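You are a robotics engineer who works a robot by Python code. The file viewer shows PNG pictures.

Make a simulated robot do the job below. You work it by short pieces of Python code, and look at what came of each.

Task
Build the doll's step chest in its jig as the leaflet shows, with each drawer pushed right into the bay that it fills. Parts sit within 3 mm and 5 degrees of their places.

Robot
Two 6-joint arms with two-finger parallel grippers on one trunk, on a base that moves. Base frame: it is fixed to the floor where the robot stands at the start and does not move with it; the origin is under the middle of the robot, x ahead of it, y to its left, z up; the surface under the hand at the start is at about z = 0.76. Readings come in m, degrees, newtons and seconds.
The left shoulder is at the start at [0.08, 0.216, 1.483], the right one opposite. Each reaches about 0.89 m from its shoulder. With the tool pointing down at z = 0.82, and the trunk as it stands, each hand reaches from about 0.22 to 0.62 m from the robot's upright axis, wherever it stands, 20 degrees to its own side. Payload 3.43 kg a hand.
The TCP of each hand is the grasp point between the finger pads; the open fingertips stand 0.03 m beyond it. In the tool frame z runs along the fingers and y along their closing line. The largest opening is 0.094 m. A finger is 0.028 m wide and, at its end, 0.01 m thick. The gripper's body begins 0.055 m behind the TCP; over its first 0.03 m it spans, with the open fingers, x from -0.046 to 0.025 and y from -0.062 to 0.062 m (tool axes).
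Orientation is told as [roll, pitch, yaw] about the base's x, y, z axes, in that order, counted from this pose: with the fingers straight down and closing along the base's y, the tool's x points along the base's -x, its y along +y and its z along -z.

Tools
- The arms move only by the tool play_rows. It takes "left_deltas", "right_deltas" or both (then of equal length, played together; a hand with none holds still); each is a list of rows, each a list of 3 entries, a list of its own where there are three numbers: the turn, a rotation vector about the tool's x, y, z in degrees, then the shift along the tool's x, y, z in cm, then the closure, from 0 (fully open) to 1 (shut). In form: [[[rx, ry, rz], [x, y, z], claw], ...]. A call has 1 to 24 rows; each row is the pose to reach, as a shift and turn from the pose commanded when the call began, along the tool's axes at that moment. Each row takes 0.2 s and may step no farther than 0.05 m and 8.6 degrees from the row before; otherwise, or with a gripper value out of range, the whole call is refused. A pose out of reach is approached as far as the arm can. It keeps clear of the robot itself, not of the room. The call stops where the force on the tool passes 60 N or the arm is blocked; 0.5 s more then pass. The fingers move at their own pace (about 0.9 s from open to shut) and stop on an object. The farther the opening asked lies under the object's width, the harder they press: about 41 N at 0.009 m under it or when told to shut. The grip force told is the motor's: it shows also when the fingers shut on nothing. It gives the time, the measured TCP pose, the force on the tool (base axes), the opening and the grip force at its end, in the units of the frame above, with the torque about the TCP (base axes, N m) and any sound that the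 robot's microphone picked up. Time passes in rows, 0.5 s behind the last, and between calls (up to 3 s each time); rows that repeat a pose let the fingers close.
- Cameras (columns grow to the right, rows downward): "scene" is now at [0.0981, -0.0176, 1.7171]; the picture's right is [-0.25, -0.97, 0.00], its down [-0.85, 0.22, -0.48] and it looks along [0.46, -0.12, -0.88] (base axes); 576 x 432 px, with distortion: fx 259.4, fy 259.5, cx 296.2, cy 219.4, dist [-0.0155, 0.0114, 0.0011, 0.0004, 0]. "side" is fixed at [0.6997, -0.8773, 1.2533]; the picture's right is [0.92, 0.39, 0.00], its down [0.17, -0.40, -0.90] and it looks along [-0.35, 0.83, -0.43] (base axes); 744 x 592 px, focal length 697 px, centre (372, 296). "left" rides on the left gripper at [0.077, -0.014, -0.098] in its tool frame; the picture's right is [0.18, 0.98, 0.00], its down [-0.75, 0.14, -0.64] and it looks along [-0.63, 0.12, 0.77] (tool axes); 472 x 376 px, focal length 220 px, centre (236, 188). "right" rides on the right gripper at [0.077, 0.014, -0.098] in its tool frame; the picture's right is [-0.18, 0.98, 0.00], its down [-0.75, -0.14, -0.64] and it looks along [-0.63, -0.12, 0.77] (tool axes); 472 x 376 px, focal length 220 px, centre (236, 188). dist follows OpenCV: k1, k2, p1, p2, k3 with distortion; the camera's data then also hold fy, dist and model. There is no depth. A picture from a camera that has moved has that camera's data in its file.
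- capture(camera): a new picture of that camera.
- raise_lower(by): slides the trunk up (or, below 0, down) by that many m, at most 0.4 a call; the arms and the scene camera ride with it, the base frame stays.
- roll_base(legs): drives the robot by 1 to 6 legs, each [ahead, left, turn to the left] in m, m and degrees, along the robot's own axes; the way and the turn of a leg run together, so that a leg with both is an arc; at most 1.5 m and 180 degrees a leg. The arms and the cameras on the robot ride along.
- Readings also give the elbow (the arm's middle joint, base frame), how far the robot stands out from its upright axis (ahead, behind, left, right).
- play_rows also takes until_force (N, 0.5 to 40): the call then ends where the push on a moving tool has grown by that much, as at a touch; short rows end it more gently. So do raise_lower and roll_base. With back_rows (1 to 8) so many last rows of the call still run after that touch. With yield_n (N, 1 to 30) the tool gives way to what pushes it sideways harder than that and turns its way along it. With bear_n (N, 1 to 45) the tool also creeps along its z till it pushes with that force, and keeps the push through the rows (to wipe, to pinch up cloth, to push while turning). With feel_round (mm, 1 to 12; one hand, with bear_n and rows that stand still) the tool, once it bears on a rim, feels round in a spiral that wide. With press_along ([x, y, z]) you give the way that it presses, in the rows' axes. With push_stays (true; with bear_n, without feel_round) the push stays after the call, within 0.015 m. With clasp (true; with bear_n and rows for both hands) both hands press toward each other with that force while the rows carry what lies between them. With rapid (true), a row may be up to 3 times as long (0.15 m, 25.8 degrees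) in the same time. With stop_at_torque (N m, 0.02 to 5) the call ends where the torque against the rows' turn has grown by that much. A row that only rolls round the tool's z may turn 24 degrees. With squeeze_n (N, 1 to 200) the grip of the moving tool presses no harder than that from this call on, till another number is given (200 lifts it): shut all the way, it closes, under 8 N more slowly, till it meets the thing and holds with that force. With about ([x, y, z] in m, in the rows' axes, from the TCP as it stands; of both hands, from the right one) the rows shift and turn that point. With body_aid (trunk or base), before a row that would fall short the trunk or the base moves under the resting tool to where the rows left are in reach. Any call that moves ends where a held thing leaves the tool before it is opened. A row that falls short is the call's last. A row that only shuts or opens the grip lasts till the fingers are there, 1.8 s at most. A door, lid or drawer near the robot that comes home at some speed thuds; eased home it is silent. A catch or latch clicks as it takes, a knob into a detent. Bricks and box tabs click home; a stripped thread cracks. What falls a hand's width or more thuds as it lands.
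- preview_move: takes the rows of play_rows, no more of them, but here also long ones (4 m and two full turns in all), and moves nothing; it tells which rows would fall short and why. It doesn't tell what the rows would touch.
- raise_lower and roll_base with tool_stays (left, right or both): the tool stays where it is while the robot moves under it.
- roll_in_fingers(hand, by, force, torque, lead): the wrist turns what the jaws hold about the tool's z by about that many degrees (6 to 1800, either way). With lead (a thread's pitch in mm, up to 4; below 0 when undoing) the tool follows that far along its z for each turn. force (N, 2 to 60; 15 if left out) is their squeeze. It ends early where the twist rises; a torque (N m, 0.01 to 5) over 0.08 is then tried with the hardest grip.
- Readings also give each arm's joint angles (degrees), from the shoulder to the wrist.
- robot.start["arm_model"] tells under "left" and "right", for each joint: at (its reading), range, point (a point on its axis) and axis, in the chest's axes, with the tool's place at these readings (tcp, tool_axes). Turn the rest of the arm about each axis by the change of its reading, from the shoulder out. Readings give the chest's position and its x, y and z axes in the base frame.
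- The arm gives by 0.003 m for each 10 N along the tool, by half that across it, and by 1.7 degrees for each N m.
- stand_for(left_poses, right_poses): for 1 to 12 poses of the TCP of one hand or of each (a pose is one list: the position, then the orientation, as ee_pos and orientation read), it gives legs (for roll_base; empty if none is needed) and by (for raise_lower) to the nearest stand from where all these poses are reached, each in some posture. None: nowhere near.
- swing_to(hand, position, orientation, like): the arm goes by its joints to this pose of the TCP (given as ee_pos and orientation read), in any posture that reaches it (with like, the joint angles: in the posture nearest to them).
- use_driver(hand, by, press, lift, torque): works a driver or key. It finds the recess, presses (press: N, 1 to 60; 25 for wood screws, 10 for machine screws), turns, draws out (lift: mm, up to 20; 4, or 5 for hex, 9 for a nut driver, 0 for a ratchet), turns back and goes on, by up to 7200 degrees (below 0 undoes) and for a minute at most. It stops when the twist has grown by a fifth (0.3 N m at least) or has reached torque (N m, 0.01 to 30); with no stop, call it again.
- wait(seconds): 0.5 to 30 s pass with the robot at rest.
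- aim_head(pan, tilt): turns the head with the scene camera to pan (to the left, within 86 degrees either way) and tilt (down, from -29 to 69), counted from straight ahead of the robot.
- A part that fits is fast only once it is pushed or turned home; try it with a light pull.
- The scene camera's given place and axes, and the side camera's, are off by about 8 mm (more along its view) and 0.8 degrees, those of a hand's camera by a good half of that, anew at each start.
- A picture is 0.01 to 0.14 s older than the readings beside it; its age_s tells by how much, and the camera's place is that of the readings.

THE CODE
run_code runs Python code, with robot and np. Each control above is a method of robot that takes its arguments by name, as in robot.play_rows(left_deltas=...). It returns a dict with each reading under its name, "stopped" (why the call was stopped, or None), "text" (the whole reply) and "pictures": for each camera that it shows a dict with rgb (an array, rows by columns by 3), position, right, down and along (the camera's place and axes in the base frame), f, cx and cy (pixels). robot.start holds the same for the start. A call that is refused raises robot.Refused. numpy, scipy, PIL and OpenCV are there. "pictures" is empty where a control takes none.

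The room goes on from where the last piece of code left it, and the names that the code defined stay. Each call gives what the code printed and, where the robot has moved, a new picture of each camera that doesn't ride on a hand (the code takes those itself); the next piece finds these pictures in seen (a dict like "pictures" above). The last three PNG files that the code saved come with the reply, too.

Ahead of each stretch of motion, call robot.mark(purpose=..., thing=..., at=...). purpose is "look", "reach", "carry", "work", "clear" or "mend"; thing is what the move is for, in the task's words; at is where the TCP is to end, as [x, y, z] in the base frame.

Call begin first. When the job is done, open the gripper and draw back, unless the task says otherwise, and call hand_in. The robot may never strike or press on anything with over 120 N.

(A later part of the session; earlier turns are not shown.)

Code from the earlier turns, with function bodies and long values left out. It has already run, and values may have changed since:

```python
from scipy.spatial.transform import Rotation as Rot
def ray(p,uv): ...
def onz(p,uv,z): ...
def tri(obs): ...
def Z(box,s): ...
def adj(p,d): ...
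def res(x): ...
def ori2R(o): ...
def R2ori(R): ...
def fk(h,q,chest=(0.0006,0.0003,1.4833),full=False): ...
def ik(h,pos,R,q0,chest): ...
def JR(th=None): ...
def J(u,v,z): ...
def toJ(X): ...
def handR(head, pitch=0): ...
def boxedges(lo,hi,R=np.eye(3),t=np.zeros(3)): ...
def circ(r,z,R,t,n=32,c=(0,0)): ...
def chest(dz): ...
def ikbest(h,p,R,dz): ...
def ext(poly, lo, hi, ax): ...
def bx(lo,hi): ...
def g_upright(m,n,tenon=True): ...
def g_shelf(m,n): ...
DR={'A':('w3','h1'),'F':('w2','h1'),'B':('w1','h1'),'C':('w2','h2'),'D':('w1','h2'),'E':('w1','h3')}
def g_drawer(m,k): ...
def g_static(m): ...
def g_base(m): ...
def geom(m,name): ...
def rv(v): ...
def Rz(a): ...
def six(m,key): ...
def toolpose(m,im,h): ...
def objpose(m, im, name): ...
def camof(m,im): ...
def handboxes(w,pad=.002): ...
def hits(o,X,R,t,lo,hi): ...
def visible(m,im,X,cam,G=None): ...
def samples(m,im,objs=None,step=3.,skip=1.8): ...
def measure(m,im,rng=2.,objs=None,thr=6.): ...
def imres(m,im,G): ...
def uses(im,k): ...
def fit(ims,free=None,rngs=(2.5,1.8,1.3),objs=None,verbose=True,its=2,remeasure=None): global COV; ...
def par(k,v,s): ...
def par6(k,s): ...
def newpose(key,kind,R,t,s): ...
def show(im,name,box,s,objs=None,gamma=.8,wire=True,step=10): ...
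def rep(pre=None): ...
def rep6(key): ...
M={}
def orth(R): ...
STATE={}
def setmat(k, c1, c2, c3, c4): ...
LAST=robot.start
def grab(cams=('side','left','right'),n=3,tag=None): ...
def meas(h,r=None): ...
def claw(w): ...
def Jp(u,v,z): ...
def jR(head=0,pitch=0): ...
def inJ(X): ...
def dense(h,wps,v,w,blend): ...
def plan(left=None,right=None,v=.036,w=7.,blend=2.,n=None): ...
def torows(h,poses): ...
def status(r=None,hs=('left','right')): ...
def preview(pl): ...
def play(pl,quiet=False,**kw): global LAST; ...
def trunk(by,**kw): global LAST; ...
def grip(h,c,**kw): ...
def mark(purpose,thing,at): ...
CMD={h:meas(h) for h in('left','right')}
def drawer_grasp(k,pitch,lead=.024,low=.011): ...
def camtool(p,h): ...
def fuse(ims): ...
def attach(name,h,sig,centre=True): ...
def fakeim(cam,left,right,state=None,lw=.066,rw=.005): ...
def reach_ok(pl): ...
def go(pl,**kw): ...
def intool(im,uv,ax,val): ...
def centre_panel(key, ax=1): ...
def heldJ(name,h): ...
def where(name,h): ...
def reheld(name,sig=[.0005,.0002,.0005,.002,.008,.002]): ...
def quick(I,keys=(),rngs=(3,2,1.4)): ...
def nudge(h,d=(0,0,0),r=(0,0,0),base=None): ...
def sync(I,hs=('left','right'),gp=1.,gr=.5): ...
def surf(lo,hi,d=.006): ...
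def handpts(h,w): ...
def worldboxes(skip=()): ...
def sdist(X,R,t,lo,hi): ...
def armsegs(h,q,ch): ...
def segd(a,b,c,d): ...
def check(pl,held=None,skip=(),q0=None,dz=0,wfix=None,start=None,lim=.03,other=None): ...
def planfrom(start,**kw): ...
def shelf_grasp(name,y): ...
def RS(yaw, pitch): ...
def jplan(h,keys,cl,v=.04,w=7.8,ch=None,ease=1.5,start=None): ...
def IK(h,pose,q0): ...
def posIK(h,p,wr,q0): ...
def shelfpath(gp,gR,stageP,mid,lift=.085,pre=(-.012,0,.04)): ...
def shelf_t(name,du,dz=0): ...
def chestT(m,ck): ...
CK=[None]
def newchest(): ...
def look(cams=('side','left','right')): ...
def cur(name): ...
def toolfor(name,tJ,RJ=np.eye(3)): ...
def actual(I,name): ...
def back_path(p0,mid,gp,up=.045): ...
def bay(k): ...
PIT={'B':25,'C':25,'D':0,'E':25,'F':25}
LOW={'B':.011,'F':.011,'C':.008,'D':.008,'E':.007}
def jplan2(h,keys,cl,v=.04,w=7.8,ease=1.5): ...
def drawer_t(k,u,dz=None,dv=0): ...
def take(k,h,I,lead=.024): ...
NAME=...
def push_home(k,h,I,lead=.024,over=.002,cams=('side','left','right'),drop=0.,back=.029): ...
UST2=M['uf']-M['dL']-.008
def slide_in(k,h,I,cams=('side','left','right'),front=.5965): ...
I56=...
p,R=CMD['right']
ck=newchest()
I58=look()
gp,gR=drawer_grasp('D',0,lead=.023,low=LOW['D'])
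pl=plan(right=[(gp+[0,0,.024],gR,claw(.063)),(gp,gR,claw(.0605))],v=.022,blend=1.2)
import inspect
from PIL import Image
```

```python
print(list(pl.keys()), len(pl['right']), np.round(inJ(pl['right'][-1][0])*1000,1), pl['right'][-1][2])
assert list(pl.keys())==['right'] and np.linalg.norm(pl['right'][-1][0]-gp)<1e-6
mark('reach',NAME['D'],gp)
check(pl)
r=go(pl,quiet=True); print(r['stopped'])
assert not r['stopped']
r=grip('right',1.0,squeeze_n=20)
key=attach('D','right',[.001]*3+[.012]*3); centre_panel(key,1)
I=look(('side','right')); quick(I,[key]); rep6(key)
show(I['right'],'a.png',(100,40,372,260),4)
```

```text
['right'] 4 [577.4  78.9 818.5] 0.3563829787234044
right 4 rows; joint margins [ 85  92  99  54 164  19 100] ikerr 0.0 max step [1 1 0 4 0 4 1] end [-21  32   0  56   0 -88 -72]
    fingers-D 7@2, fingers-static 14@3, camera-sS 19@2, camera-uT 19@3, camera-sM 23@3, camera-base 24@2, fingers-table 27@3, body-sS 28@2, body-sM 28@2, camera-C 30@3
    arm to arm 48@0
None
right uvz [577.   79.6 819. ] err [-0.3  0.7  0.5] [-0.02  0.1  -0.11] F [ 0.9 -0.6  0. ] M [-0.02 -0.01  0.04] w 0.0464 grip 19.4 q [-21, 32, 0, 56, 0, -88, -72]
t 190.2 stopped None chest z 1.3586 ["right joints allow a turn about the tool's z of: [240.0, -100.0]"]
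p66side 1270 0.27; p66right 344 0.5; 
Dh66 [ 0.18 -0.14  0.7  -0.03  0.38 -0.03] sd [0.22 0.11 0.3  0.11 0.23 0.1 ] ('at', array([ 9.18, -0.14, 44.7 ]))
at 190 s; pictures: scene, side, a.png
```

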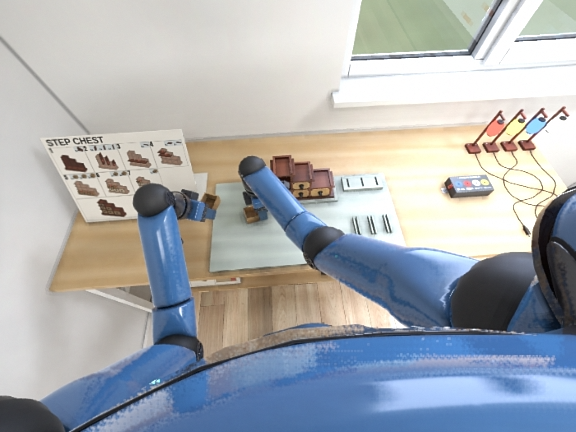

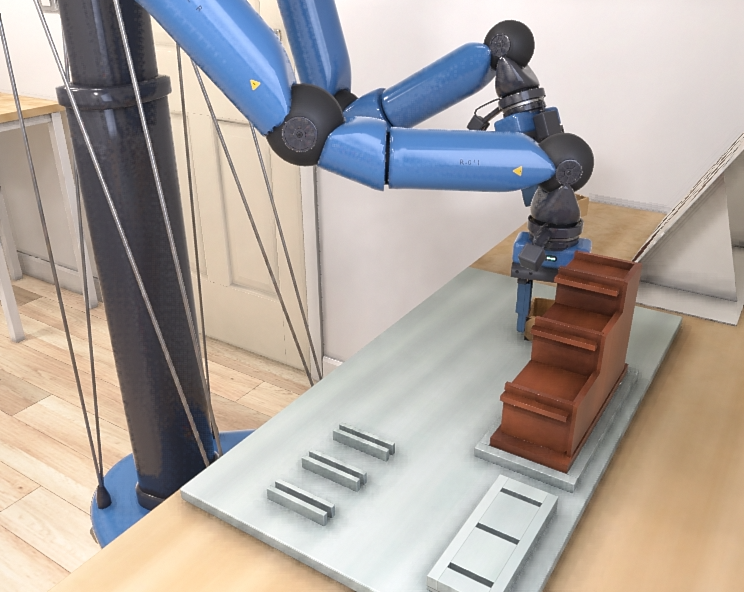

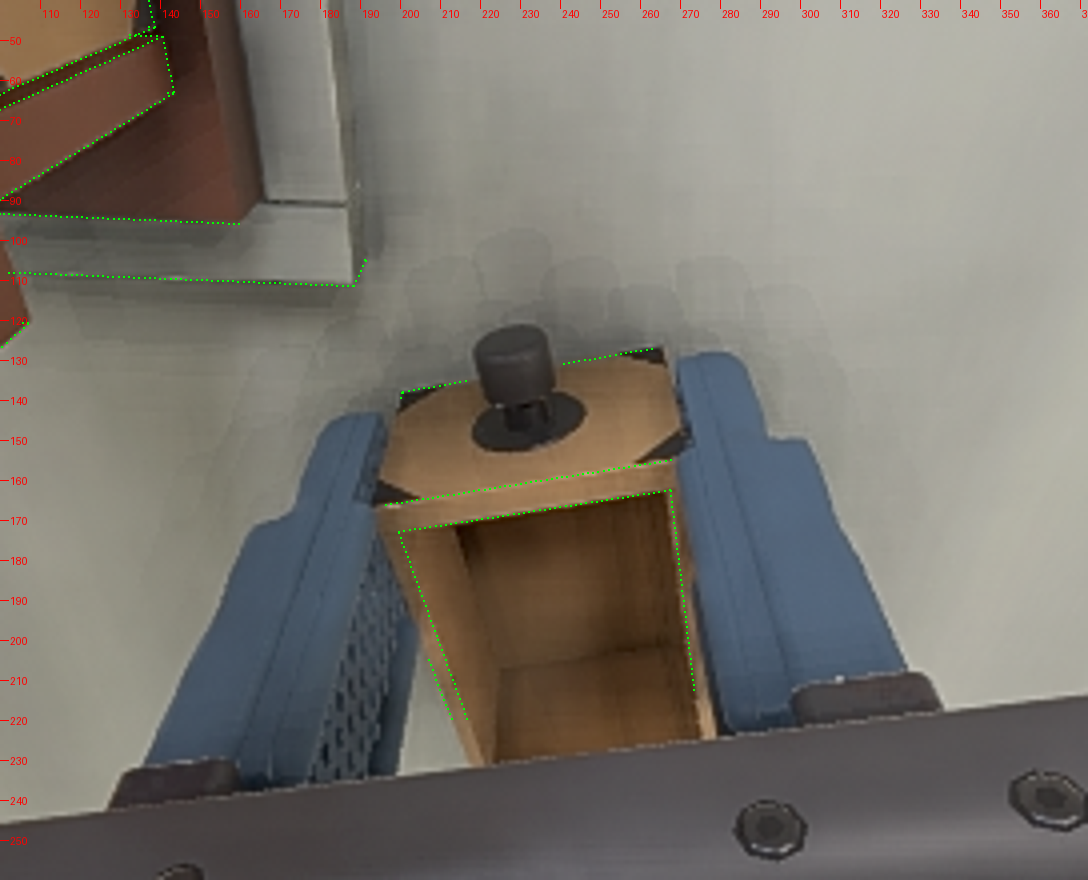

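```python
tp,tR=drawer_t('D',UST2)
print(np.round(inJ(tp)*1000,1))
p0,R0=CMD['right']
def rint(R0,R1,s): return rv(s*Rot.from_matrix(R1@R0.T).as_rotvec())@R0
pl=plan(right=[(nudge('right',(-4,0,22))[0],R0,1.),(Jp(.548,.058,.878),rint(R0,tR,.25),1.),(Jp(.538,.012,.894),rint(R0,tR,.85),1.),(tp,tR,1.)],v=.03,w=7.5,blend=1.5)
check(pl); preview(pl)
for p,R,c in pl['right']: print(np.round(inJ(p)*1000,1), np.round(np.degrees(Rot.from_matrix(R@R0.T).as_rotvec()),1))
```

```text
[556.   -4.4 894.3]
right 17 rows; joint margins [ 85  86  99  57 164   7 100] ikerr 0.0 max step [1 2 0 6 0 4 7] end [ -14   22    0   87    0 -108   24]
    held-static 3@0, held-base 8@16, held-uT 8@16, held-sM 8@16, held-sL 8@16, held-C 11@16, held-B 12@16, held-F 14@16, body-sS 14@3, held-table 16@0, fingers-static 18@0, camera-sS 20@0, camera-uT 20@0, body-base 20@3, body-sM 23@2, camera-base 25@0, camera-sM 26@0, body-uT 27@16
    arm to arm 53@0
rows 17 every row is in reach
[575.7  78.8 827.2] [ 0.  -0.  -0.1]
[570.4  76.2 843.9] [ 0.  -0.  -3.3]
[563.5  70.8 855.1] [  0.  -0. -10.]
[556.5  65.  865.4] [  0.   -0.1 -17.1]
[550.2  59.4 874.8] [  0.1  -0.1 -24.2]
[547.1  53.9 879.4] [  0.1  -0.1 -31.3]
[546.   48.7 881.2] [  0.1  -0.1 -38.3]
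[544.8  43.4 883.1] [  0.1  -0.1 -45.4]
[543.7  38.2 884.9] [  0.1  -0.2 -52.4]
[542.6  32.9 886.7] [  0.2  -0.2 -59.5]
[541.4  27.7 888.5] [  0.2  -0.2 -66.6]
[540.3  22.4 890.4] [  0.2  -0.2 -73.6]
[539.1  17.2 892.2] [  0.2  -0.3 -80.7]
[539.9  11.5 893.7] [  0.2  -0.3 -87.7]
[546.2   4.5 894.1] [  0.2  -0.3 -94.7]
[553.4  -2.  894.2] [   0.3   -0.3 -100.9]
[556.   -4.4 894.3] [   0.3   -0.3 -103.2]
at 190 s; pictures: scene, side
```

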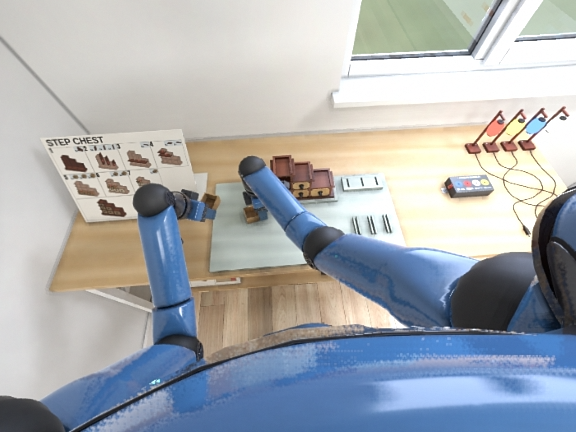

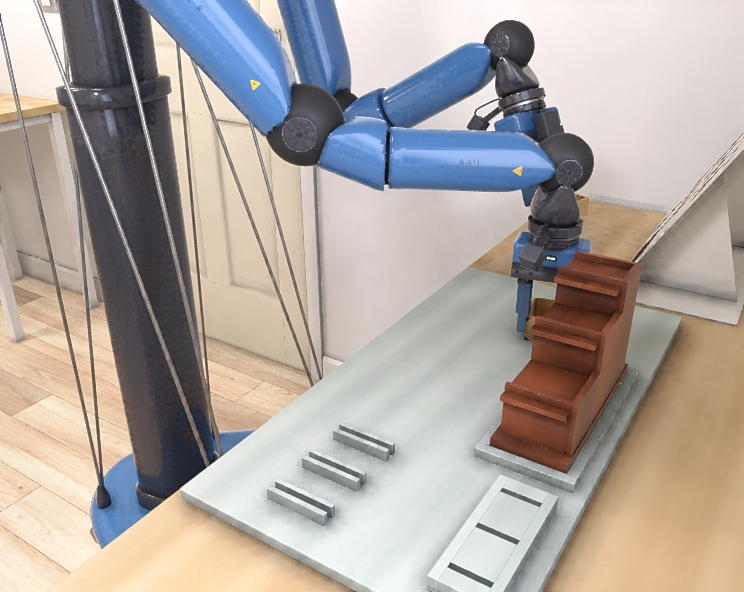

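```python
pl=plan(right=[(nudge('right',(-4,0,22))[0],R0,1.),(Jp(.549,.056,.876),rint(R0,tR,.25),1.),(Jp(.543,.010,.892),rint(R0,tR,.85),1.),(tp,tR,1.)],v=.03,w=7.5,blend=1.5)
check(pl)
mark('carry',NAME['D'],drawer_t('D',.5965)[0])
r=go(pl)
ck=newchest(); k2=reheld('D'); I=look(('side','left','right')); quick(I,[ck,k2]); rep6(ck); rep6(k2); actual(I,'D'); print(np.round(np.array(bay('D'))*1000,2))
show(I['right'],'a.png',(60,0,412,260),3)
show(I['left'],'b.png',(0,0,472,376),2)
show(I['side'],'c.png',(420,200,680,460),4)
```

```text
right 17 rows; joint margins [ 86  87  99  57 164   7 100] ikerr 0.0 max step [1 2 0 6 0 4 7] end [ -14   22    0   87    0 -108   24]
    held-static 3@0, held-base 8@16, held-uT 8@16, held-sM 8@16, held-sL 8@16, held-C 11@16, held-B 12@16, body-sS 13@3, held-F 14@16, held-table 16@0, fingers-static 18@0, body-base 19@3, camera-sS 20@0, camera-uT 20@0, body-sM 22@2, camera-base 25@0, camera-sM 26@0, body-uT 27@16
    arm to arm 53@0
right uvz [556.3  -2.8 892.8] err [ 0.4  1.6 -1.5] [-0.68  0.23 93.38] F [-0.3 -0.4  0.2] M [-0.    0.01  0.  ] w 0.0464 grip 18.6 q [-14, 22, 0, 86, 0, -108, 24]
t 193.9 stopped None chest z 1.3586 ["right joints allow a turn about the tool's z of: [140.0, -190.0]"]
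p67side 1274 0.27; p67left 106 0.26; p67right 156 0.41; 
ch67 [ 0.23 -0.37  0.02  0.01  0.02 -0.04] sd [0.06 0.12 0.05 0.01 0.01 0.04] 
Dh67 [-0.21 -0.19  0.28 -0.03  0.11 -0.01] sd [0.17 0.11 0.25 0.11 0.21 0.1 ] ('at', array([ 8.97, -0.33, 44.97]))
D is at [550.68  -9.6  848.19] rot [-0.46  0.37 46.66] (chest frame)
[ -4.31 848.38 886.54]
at 194 s; pictures: scene, side, a.png, b.png, c.png
```

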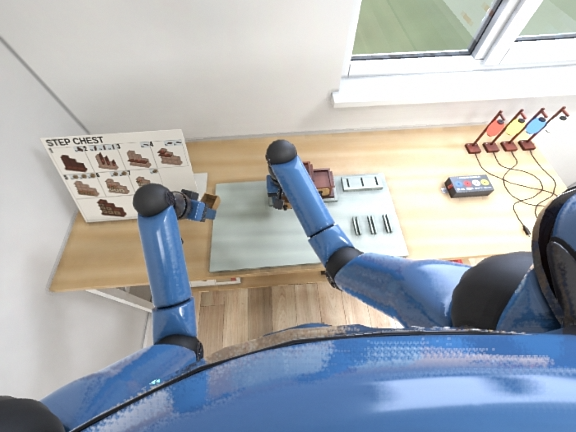

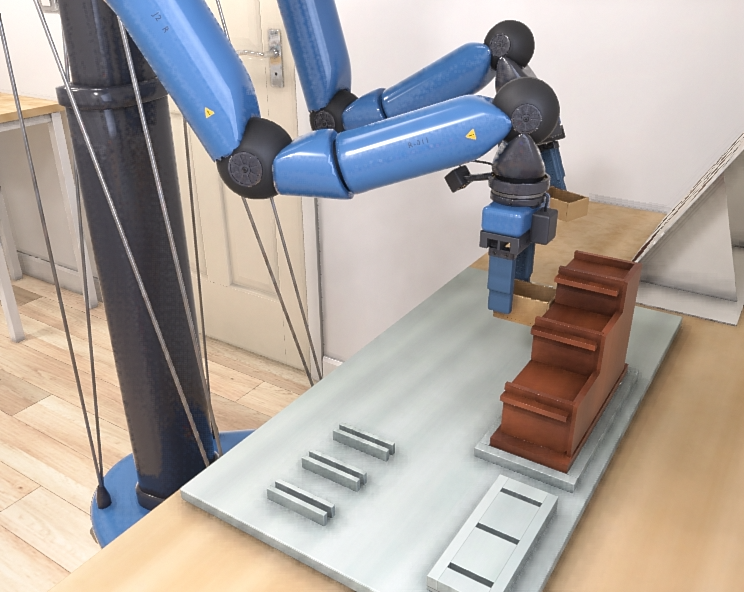

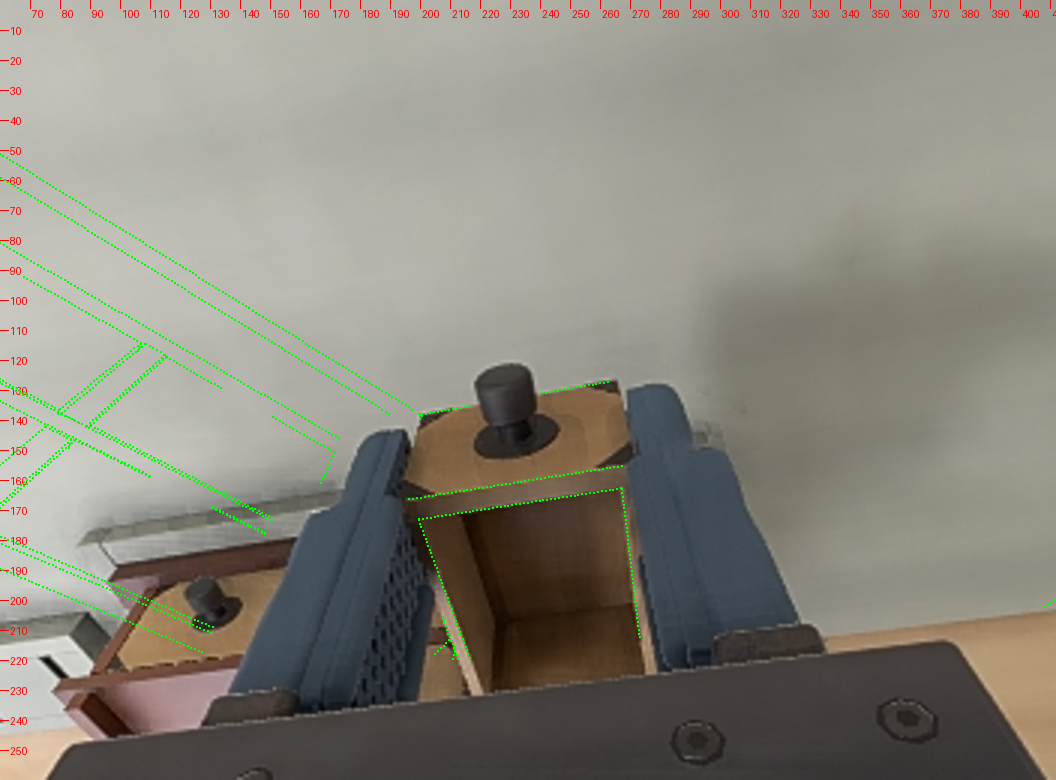

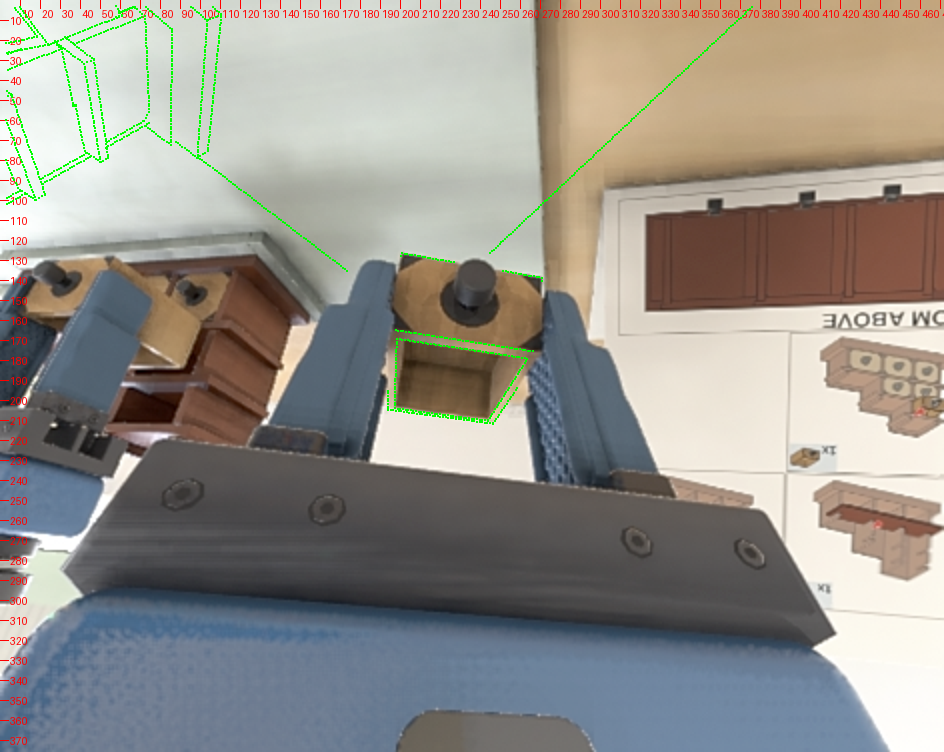

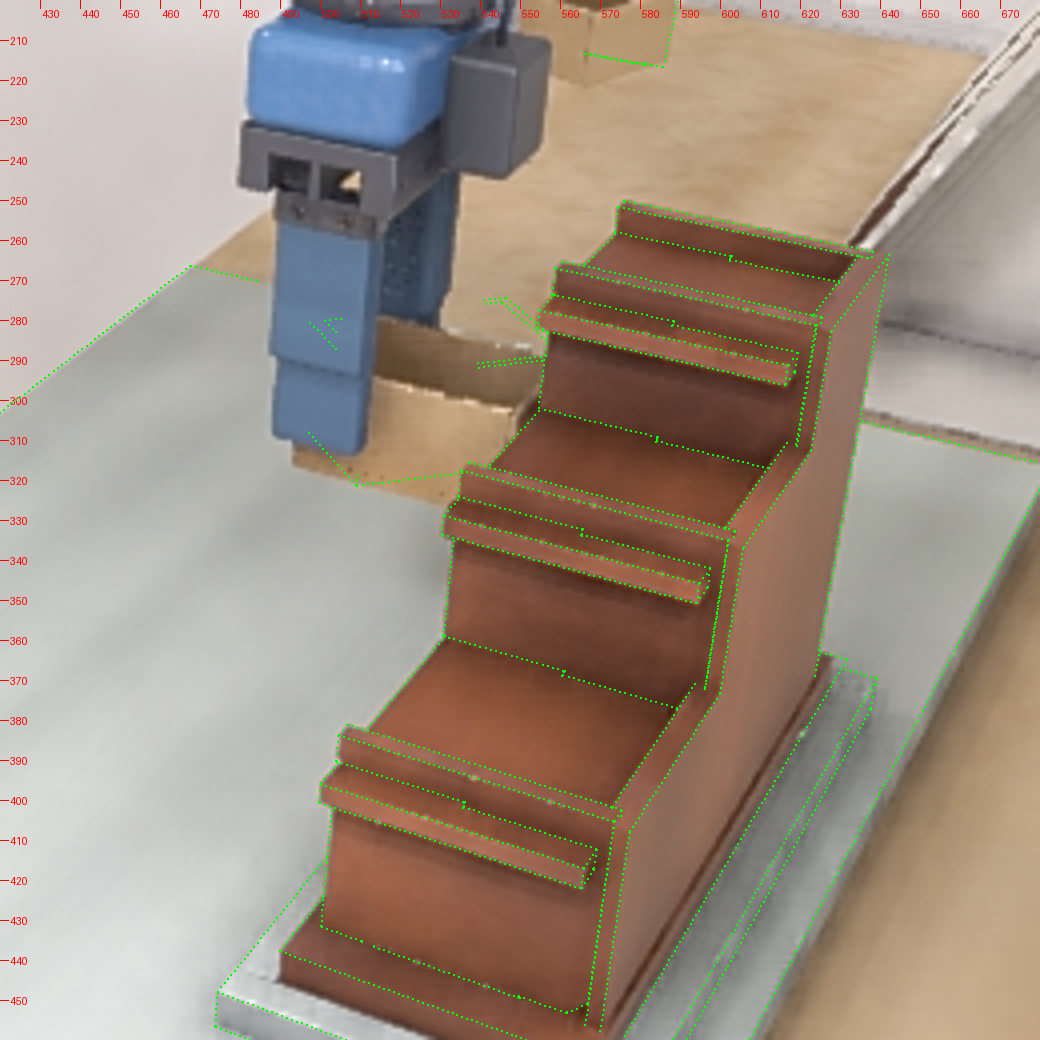

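```python
import types
def uses(name):
    out=[]
    def names(co):
        s=set(co.co_names)
        for c in co.co_consts:
            if isinstance(c,types.CodeType): s|=names(c)
        return s
    for k,f in list(globals().items()):
        if isinstance(f,types.FunctionType) and name in names(f.__code__): out.append(k)
    return out
for n in ['R0','p0','tp','tR','rint','key','k2','ck','r','c','f','k','p','R','gp','gR','pl','Image','n','I']: print(n,uses(n))
print(LAST.keys() if isinstance(LAST,dict) else type(LAST))
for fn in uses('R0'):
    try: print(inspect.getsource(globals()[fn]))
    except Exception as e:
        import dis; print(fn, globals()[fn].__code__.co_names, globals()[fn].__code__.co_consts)
```

```text
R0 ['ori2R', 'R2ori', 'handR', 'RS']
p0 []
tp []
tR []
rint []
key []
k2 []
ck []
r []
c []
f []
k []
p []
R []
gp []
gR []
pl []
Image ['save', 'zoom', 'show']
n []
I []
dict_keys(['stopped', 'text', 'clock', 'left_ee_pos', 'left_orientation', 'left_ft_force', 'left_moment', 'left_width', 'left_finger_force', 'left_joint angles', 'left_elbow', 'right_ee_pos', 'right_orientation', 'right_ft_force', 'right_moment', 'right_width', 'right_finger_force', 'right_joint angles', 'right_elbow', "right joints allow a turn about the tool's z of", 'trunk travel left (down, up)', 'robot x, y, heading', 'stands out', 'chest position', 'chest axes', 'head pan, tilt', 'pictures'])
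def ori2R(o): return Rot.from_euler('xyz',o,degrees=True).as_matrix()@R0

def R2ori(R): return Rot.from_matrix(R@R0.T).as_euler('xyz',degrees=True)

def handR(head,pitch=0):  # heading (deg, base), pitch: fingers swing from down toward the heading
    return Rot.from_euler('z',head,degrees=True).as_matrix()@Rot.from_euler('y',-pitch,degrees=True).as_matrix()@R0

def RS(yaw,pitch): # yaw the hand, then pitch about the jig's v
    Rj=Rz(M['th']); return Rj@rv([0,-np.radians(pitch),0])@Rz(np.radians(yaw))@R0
at 194 s; pictures: none, as the robot has not moved
```

```python
R0=np.diag([-1.,1.,-1.])
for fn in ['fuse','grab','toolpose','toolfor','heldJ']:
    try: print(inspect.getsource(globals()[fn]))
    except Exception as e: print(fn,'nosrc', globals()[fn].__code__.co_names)
Rm=ori2R(LAST['right_orientation']); print(np.degrees(Rot.from_matrix(Rm@CMD['right'][1].T).as_rotvec()))
Rm=ori2R(LAST['left_orientation']); print(np.degrees(Rot.from_matrix(Rm@CMD['left'][1].T).as_rotvec()))
STATE['D']='Dh66'
ck=newchest(); k2=reheld('D'); I=look(('side','left','right')); quick(I,[ck,k2]); rep6(ck); rep6(k2); actual(I,'D'); print(np.round(np.array(bay('D'))*1000,2))
show(I['right'],'a.png',(60,60,412,260),3)
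show(I['left'],'b.png',(0,90,200,260),5)
show(I['side'],'c.png',(420,200,680,460),4)
```

```text
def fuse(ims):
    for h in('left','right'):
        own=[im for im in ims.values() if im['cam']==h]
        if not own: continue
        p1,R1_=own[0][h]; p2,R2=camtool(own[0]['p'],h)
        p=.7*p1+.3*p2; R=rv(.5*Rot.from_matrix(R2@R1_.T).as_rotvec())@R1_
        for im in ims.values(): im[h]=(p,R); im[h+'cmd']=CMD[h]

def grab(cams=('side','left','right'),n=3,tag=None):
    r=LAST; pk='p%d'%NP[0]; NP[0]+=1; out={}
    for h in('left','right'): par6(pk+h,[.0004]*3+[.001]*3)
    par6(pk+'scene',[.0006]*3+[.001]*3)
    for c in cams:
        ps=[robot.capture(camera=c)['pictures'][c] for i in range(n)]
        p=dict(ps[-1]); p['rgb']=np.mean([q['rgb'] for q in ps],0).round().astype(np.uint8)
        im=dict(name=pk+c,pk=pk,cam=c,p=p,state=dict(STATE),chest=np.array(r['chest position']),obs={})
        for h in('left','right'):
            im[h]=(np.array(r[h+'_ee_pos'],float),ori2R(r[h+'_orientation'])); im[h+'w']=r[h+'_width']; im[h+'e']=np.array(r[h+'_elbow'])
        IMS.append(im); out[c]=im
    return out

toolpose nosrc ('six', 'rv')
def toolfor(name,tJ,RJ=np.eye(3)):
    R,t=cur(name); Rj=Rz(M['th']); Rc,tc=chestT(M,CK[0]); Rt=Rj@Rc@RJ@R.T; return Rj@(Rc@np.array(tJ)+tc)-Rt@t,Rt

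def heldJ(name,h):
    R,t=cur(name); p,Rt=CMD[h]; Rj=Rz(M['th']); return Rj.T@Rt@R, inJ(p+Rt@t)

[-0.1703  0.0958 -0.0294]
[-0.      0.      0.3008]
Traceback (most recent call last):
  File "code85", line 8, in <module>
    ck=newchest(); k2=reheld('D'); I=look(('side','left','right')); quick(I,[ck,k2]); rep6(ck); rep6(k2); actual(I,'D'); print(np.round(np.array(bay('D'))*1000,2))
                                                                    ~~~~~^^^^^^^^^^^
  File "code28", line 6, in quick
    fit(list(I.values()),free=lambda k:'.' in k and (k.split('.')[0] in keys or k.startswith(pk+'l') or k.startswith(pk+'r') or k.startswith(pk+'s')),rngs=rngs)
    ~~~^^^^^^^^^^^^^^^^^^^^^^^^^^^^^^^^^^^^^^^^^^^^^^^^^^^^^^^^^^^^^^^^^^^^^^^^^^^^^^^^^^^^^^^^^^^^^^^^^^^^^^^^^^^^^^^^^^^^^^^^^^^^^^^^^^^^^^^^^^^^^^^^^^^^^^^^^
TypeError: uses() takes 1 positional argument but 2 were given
at 194 s; pictures: none, as the robot has not moved
```

```python
import linecache
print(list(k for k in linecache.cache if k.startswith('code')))
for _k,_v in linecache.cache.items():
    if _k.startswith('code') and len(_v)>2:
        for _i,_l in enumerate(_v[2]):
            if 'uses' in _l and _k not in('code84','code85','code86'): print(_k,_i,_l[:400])
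print(fit.__code__.co_filename)
import dis
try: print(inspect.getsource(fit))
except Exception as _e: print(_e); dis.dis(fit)
```

```text
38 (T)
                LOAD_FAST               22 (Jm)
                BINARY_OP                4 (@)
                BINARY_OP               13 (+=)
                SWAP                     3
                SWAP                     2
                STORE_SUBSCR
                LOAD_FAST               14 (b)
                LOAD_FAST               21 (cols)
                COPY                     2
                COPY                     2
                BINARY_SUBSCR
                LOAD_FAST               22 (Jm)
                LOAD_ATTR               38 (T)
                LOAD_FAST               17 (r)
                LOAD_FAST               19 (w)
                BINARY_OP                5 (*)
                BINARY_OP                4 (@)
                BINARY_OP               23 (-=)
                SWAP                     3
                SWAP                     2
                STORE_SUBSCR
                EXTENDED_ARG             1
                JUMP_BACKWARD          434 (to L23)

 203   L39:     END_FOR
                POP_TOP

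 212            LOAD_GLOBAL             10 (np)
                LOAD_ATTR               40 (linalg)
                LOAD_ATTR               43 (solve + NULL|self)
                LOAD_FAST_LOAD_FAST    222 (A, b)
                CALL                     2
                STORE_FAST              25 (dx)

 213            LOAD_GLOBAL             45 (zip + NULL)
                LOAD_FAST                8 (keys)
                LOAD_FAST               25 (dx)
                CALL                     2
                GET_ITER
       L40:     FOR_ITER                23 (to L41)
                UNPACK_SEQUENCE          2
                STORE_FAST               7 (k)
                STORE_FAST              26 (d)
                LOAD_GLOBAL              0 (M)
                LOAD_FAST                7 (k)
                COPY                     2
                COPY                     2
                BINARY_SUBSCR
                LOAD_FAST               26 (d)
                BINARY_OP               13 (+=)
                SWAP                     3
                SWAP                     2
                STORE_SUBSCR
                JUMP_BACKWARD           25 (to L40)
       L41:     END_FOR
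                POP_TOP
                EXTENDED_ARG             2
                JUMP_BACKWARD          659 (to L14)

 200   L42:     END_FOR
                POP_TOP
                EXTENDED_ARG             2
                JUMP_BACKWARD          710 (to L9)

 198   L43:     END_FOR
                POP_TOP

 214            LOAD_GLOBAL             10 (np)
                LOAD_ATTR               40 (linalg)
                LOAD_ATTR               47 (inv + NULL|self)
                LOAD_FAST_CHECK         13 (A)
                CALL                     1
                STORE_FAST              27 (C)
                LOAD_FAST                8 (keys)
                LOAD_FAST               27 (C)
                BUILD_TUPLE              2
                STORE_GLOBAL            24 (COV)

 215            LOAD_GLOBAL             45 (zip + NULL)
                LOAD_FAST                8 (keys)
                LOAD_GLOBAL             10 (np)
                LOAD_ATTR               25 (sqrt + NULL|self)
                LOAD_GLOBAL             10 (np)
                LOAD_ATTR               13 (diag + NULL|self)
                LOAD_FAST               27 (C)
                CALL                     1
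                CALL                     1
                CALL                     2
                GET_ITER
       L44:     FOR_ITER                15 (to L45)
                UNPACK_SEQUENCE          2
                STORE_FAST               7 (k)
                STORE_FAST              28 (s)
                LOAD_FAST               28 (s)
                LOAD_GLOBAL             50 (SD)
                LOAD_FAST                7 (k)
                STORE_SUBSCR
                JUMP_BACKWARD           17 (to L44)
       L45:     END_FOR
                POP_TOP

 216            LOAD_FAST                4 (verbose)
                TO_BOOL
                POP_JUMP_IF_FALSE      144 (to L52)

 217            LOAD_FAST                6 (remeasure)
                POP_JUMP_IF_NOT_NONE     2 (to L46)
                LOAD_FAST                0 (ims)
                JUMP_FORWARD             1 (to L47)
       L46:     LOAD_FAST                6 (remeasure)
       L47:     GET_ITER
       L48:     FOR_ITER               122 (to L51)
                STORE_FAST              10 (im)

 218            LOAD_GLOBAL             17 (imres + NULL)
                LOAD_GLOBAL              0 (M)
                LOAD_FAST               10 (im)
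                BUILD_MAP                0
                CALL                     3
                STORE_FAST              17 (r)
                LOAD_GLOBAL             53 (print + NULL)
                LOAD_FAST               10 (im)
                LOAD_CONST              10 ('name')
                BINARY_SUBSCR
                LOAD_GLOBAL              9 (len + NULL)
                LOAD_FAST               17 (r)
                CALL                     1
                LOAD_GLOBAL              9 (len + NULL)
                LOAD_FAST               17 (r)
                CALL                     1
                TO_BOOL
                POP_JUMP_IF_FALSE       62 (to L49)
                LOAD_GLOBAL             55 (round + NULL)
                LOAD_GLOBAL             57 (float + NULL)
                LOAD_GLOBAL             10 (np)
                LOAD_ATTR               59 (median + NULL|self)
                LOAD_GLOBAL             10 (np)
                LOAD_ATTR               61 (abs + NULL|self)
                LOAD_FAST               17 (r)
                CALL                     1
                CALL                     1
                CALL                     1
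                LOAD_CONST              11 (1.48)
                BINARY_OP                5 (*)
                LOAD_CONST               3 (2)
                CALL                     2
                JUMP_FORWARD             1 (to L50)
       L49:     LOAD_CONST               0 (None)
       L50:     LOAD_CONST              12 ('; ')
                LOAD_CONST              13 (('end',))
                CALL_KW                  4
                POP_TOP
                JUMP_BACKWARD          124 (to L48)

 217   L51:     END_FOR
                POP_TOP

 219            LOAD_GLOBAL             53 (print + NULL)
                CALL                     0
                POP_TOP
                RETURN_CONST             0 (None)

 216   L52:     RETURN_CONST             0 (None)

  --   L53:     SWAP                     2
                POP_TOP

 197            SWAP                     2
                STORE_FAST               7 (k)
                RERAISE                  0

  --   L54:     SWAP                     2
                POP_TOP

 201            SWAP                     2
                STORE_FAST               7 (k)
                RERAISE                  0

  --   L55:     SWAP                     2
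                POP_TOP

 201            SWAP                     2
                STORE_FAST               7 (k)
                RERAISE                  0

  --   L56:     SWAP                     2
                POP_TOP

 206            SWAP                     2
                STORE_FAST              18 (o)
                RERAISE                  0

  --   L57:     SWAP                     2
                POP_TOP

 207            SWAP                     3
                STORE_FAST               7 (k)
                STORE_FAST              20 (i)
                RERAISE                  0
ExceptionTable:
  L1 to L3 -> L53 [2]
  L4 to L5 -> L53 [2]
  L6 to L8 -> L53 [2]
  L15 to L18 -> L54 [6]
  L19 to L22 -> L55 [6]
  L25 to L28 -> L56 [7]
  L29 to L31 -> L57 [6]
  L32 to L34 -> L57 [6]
at 194 s; pictures: none, as the robot has not moved
```

```python
def _ops(co,lo,hi):
    out={}
    for ins in dis.get_instructions(co):
        ln=ins.positions.lineno
        if ln and lo<=ln<=hi and ins.opname not in('POP_TOP','SWAP','COPY','EXTENDED_ARG','END_FOR','TO_BOOL','RERAISE'):
            out.setdefault(ln,[]).append(ins.argrepr if ins.opname.startswith('LOAD') else ins.opname+(':'+ins.argrepr if ins.argrepr else ''))
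    for ln in sorted(out): print(ln,' | '.join(out[ln]))
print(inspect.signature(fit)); _ops(fit.__code__,0,212)
for _c in fit.__code__.co_consts:
    if isinstance(_c,types.CodeType): print('sub',_c.co_name); _ops(_c,0,999)
print([k for k in M if '.' not in k])
print(sorted(set(k.split('.')[0] for k in M if '.' in k))[:60])
print(list(I['right'].keys()), I['right']['state'], I['right']['ck'])
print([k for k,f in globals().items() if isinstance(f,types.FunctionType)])
```

```text
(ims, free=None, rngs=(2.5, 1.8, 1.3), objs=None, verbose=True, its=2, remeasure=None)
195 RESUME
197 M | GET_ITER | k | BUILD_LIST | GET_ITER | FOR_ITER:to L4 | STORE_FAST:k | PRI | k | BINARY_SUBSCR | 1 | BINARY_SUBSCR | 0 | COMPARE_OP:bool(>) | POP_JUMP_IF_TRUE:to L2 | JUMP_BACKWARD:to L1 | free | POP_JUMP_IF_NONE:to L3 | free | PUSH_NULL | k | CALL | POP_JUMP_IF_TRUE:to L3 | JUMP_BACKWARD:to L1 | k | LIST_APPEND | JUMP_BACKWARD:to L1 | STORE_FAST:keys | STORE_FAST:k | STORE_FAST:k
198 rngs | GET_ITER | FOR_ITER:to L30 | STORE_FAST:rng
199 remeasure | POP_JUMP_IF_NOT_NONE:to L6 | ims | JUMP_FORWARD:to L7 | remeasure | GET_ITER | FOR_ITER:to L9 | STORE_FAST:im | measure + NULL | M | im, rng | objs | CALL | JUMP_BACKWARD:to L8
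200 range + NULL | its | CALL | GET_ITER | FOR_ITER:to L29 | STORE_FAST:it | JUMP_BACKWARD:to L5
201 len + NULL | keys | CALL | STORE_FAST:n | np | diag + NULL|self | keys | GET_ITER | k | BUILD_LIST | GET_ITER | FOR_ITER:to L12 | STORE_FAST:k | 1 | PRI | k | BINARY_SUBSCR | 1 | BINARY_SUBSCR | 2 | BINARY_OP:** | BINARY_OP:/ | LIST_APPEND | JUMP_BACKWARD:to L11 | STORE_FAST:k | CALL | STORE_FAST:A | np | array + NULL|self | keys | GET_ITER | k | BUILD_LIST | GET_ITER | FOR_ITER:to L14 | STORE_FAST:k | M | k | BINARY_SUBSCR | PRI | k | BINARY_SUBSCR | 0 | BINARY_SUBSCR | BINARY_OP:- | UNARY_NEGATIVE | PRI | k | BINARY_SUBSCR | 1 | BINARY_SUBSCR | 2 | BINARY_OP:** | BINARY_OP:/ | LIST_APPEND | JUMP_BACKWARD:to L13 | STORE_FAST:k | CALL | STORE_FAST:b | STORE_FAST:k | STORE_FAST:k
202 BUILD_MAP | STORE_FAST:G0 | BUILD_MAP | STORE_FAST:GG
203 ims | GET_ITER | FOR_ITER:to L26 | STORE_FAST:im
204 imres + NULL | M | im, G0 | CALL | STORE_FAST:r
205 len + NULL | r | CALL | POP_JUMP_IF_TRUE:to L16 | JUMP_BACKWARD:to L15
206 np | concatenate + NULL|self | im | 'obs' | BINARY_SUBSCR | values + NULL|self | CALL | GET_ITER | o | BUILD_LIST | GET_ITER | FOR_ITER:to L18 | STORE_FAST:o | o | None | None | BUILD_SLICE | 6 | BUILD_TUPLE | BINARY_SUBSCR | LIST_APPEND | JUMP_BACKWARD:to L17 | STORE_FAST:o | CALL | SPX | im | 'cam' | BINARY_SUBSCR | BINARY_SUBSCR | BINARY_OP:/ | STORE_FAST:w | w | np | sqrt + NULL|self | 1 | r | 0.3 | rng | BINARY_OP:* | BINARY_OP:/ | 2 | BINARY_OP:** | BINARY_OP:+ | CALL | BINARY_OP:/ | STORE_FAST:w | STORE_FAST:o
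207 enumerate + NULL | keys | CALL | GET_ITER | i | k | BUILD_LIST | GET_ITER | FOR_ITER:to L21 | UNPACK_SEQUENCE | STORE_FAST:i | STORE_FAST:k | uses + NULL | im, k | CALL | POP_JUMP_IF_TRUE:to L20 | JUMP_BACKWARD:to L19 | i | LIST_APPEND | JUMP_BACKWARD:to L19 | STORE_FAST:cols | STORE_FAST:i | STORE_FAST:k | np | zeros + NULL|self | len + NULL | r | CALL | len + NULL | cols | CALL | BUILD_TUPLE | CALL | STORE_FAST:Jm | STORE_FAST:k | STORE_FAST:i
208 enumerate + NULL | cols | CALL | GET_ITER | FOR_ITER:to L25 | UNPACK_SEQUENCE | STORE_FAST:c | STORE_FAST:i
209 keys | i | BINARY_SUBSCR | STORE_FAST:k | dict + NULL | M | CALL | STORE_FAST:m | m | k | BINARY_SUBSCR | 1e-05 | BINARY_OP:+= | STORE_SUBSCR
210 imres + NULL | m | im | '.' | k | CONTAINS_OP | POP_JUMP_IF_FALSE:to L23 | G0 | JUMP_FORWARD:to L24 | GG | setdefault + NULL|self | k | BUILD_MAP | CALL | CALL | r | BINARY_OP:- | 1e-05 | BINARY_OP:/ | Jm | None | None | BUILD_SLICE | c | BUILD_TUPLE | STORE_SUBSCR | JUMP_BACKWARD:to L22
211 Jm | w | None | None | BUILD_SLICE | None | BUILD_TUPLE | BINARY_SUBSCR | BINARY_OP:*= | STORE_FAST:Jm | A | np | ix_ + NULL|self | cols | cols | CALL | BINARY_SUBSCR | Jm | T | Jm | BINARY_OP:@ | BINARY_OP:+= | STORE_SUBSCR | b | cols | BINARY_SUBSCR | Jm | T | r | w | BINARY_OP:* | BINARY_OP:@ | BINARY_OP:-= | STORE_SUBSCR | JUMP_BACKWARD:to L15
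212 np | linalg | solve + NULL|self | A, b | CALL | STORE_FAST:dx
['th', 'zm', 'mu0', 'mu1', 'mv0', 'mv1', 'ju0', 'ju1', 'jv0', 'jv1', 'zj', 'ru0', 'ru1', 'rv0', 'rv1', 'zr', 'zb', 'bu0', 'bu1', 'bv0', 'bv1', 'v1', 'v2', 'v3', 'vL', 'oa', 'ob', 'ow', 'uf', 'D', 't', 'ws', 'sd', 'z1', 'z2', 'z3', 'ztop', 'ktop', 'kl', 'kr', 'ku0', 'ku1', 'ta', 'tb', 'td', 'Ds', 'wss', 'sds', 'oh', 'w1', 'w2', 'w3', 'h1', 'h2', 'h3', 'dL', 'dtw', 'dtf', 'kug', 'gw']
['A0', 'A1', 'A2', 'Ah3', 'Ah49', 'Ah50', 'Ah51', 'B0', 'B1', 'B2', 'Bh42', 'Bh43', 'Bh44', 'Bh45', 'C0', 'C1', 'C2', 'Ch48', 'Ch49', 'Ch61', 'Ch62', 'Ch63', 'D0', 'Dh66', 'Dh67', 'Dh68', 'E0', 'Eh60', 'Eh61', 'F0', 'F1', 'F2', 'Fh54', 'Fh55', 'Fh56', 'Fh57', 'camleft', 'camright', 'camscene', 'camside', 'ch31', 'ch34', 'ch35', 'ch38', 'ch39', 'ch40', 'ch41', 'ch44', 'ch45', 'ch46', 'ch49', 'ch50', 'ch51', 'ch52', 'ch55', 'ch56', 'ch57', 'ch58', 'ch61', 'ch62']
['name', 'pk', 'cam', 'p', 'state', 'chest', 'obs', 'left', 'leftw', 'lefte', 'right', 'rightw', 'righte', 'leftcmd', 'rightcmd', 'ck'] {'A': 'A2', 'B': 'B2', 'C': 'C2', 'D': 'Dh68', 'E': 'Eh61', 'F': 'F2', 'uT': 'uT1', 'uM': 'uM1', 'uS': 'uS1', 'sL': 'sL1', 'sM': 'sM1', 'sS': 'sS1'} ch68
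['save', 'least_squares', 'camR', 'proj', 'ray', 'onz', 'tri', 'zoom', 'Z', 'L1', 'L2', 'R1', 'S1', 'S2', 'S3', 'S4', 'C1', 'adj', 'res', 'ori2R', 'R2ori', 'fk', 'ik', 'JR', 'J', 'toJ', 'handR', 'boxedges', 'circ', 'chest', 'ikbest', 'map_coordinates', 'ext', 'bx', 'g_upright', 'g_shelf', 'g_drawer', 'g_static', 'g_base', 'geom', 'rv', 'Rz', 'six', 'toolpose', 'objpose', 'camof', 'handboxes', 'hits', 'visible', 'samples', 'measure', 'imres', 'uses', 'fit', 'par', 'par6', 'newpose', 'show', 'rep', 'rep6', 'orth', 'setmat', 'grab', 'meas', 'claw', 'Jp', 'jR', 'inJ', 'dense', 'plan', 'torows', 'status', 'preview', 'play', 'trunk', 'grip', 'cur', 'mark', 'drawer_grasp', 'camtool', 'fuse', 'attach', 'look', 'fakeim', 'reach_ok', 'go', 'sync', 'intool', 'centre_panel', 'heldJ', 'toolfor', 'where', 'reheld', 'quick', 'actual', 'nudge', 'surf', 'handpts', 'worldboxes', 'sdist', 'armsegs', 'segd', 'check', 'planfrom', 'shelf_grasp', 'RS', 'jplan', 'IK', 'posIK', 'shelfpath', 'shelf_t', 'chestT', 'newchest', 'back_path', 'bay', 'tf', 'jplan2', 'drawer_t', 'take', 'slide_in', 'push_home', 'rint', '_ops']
at 194 s; pictures: none, as the robot has not moved
```

```python
import re
def uses(im,k):
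    if '.' not in k: return True
    b_=k.split('.')[0]
    if re.match(r'p\d+(left|right|scene)$',b_): return re.match(r'p\d+',b_).group(0)==im['pk']
    return True
STATE['D']='Dh66'
ck=newchest(); k2=reheld('D'); I=look(('side','left','right')); quick(I,[ck,k2]); rep6(ck); rep6(k2); actual(I,'D'); print(np.round(np.array(bay('D'))*1000,2))
show(I['right'],'a.png',(60,60,412,260),3)
show(I['left'],'b.png',(0,90,200,260),5)
show(I['side'],'c.png',(420,200,680,460),4)
```

```text
p69side 1333 0.28; p69left 498 0.29; p69right 333 0.24; 
ch69 [ 0.23 -0.36  0.02  0.01  0.02  0.02] sd [0.05 0.1  0.04 0.01 0.01 0.04] 
Dh69 [ 0.19 -0.01 -0.39  0.02  0.12 -0.02] sd [0.14 0.1  0.16 0.11 0.16 0.1 ] ('at', array([ 9.37, -0.15, 44.31]))
D is at [546.44  -2.85 849.58] rot [-0.07  0.25 -0.13] (chest frame)
[ -4.31 848.38 886.54]
at 194 s; pictures: a.png, b.png, c.png
```

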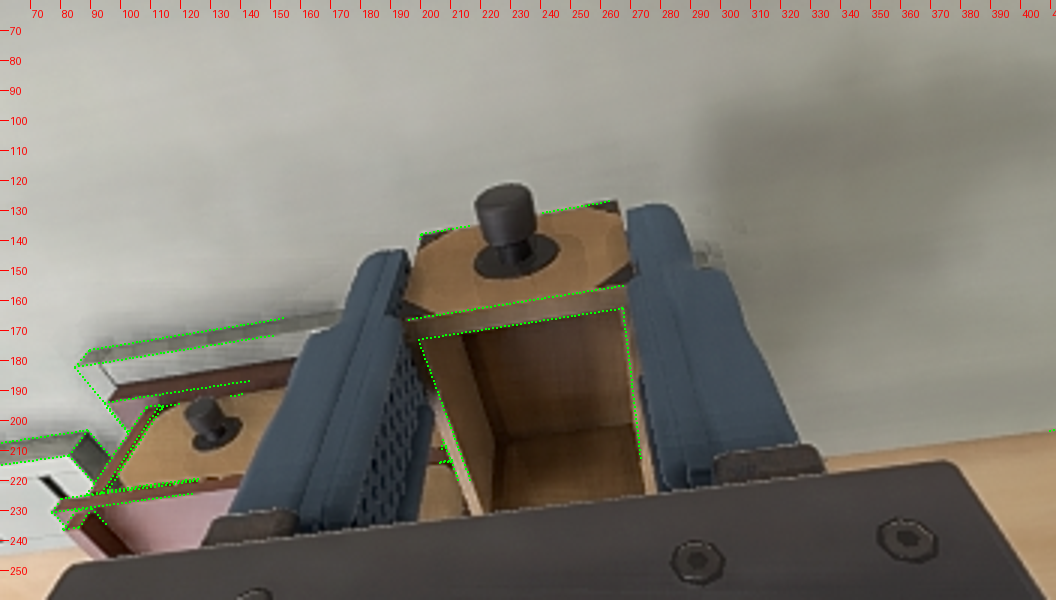

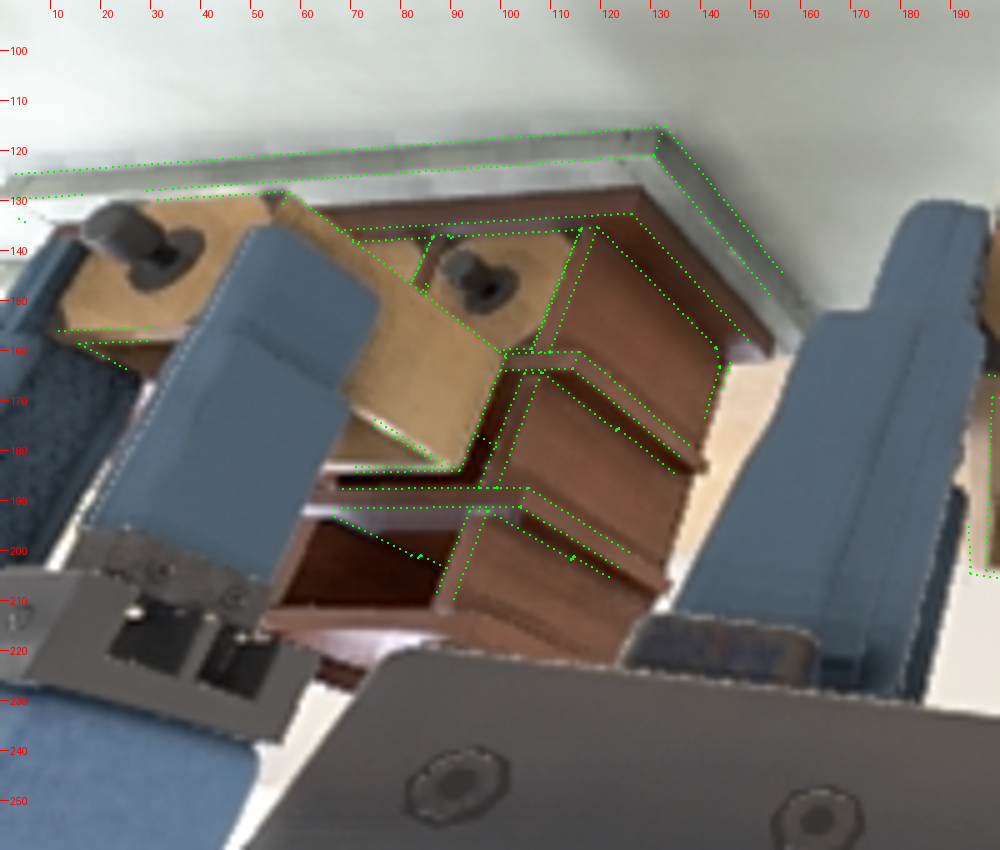

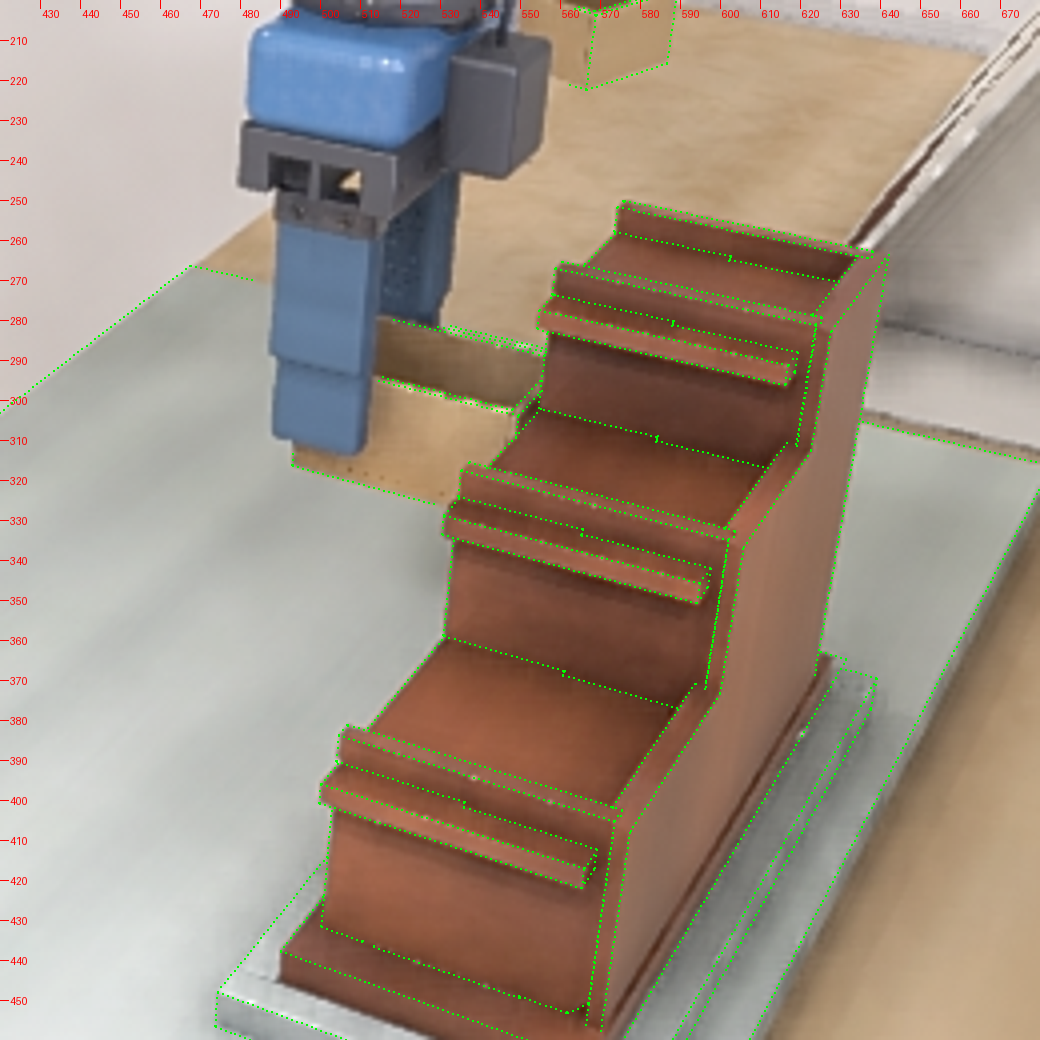

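```python
check(plan(right=[(*drawer_t('D',.5965),1.)],v=.01))
I,ok=slide_in('D','right',I); print(ok)
show(I['right'],'a.png',(60,60,412,260),3)
show(I['left'],'b.png',(0,90,200,260),5)
```

```text
right 7 rows; joint margins [ 93  88  99  61 164   7 148] ikerr 0.0 max step [0 2 0 3 0 1 0] end [ -12   29    0   74    0 -103   22]
    held-uT 1@6, held-sL 1@6, held-sM 1@1, held-base 1@1, fingers-base 4@6, fingers-sM 4@6, fingers-uT 4@6, fingers-sS 4@6, fingers-C 5@6, held-C 7@6, held-B 8@6, held-F 11@6, body-uT 11@6, body-base 12@6, fingers-sL 16@6, body-sS 20@6, fingers-B 23@6, fingers-F 24@6
    arm to arm 135@0
right sync [-0.11  1.29 -0.29] [-0.05  0.13 -0.09]
right uvz [570.2  -4.2 892.3] err [ 1.1  0.4 -1.6] [-0.2   0.18  0.22] F [-0.2  0.1 -0.4] M [ 0.02  0.02 -0.01] w 0.0464 grip 18.9 q [-14, 24, 0, 83, 0, -107, 23]
t 195.4 stopped None chest z 1.3586 ["right joints allow a turn about the tool's z of: [140.0, -190.0]"]
p70side 1300 0.28; p70left 488 0.29; p70right 370 0.25; 
ch70 [ 0.23 -0.38  0.03  0.01  0.02  0.02] sd [0.05 0.1  0.04 0.01 0.01 0.04] 
D is at [559.54  -3.94 849.42] rot [-0.09  0.28  0.09] (chest frame)
right sync [-0.04  0.41 -0.16] [-0.07  0.22  0.05]
right uvz [607.4  -4.8 893.9] err [ 1.7 -0.2  0.2] [ 0.19 -0.26  0.17] F [ 0.3  0.1 -0.3] M [-0.02 -0.    0.01] w 0.0464 grip 19.3 q [-12, 29, 0, 75, 0, -103, 22]
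t 197.4 stopped None chest z 1.3586 ["right joints allow a turn about the tool's z of: [150.0, -190.0]"]
p71side 1250 0.29; p71left 544 0.26; p71right 724 0.27; 
ch71 [ 0.25 -0.44  0.05  0.01  0.02  0.04] sd [0.05 0.1  0.04 0.01 0.01 0.04] 
D is at [597.34  -4.19 849.2 ] rot [ 0.31 -0.23  0.01] (chest frame)
True
at 197 s; pictures: scene, side, a.png, b.png
```

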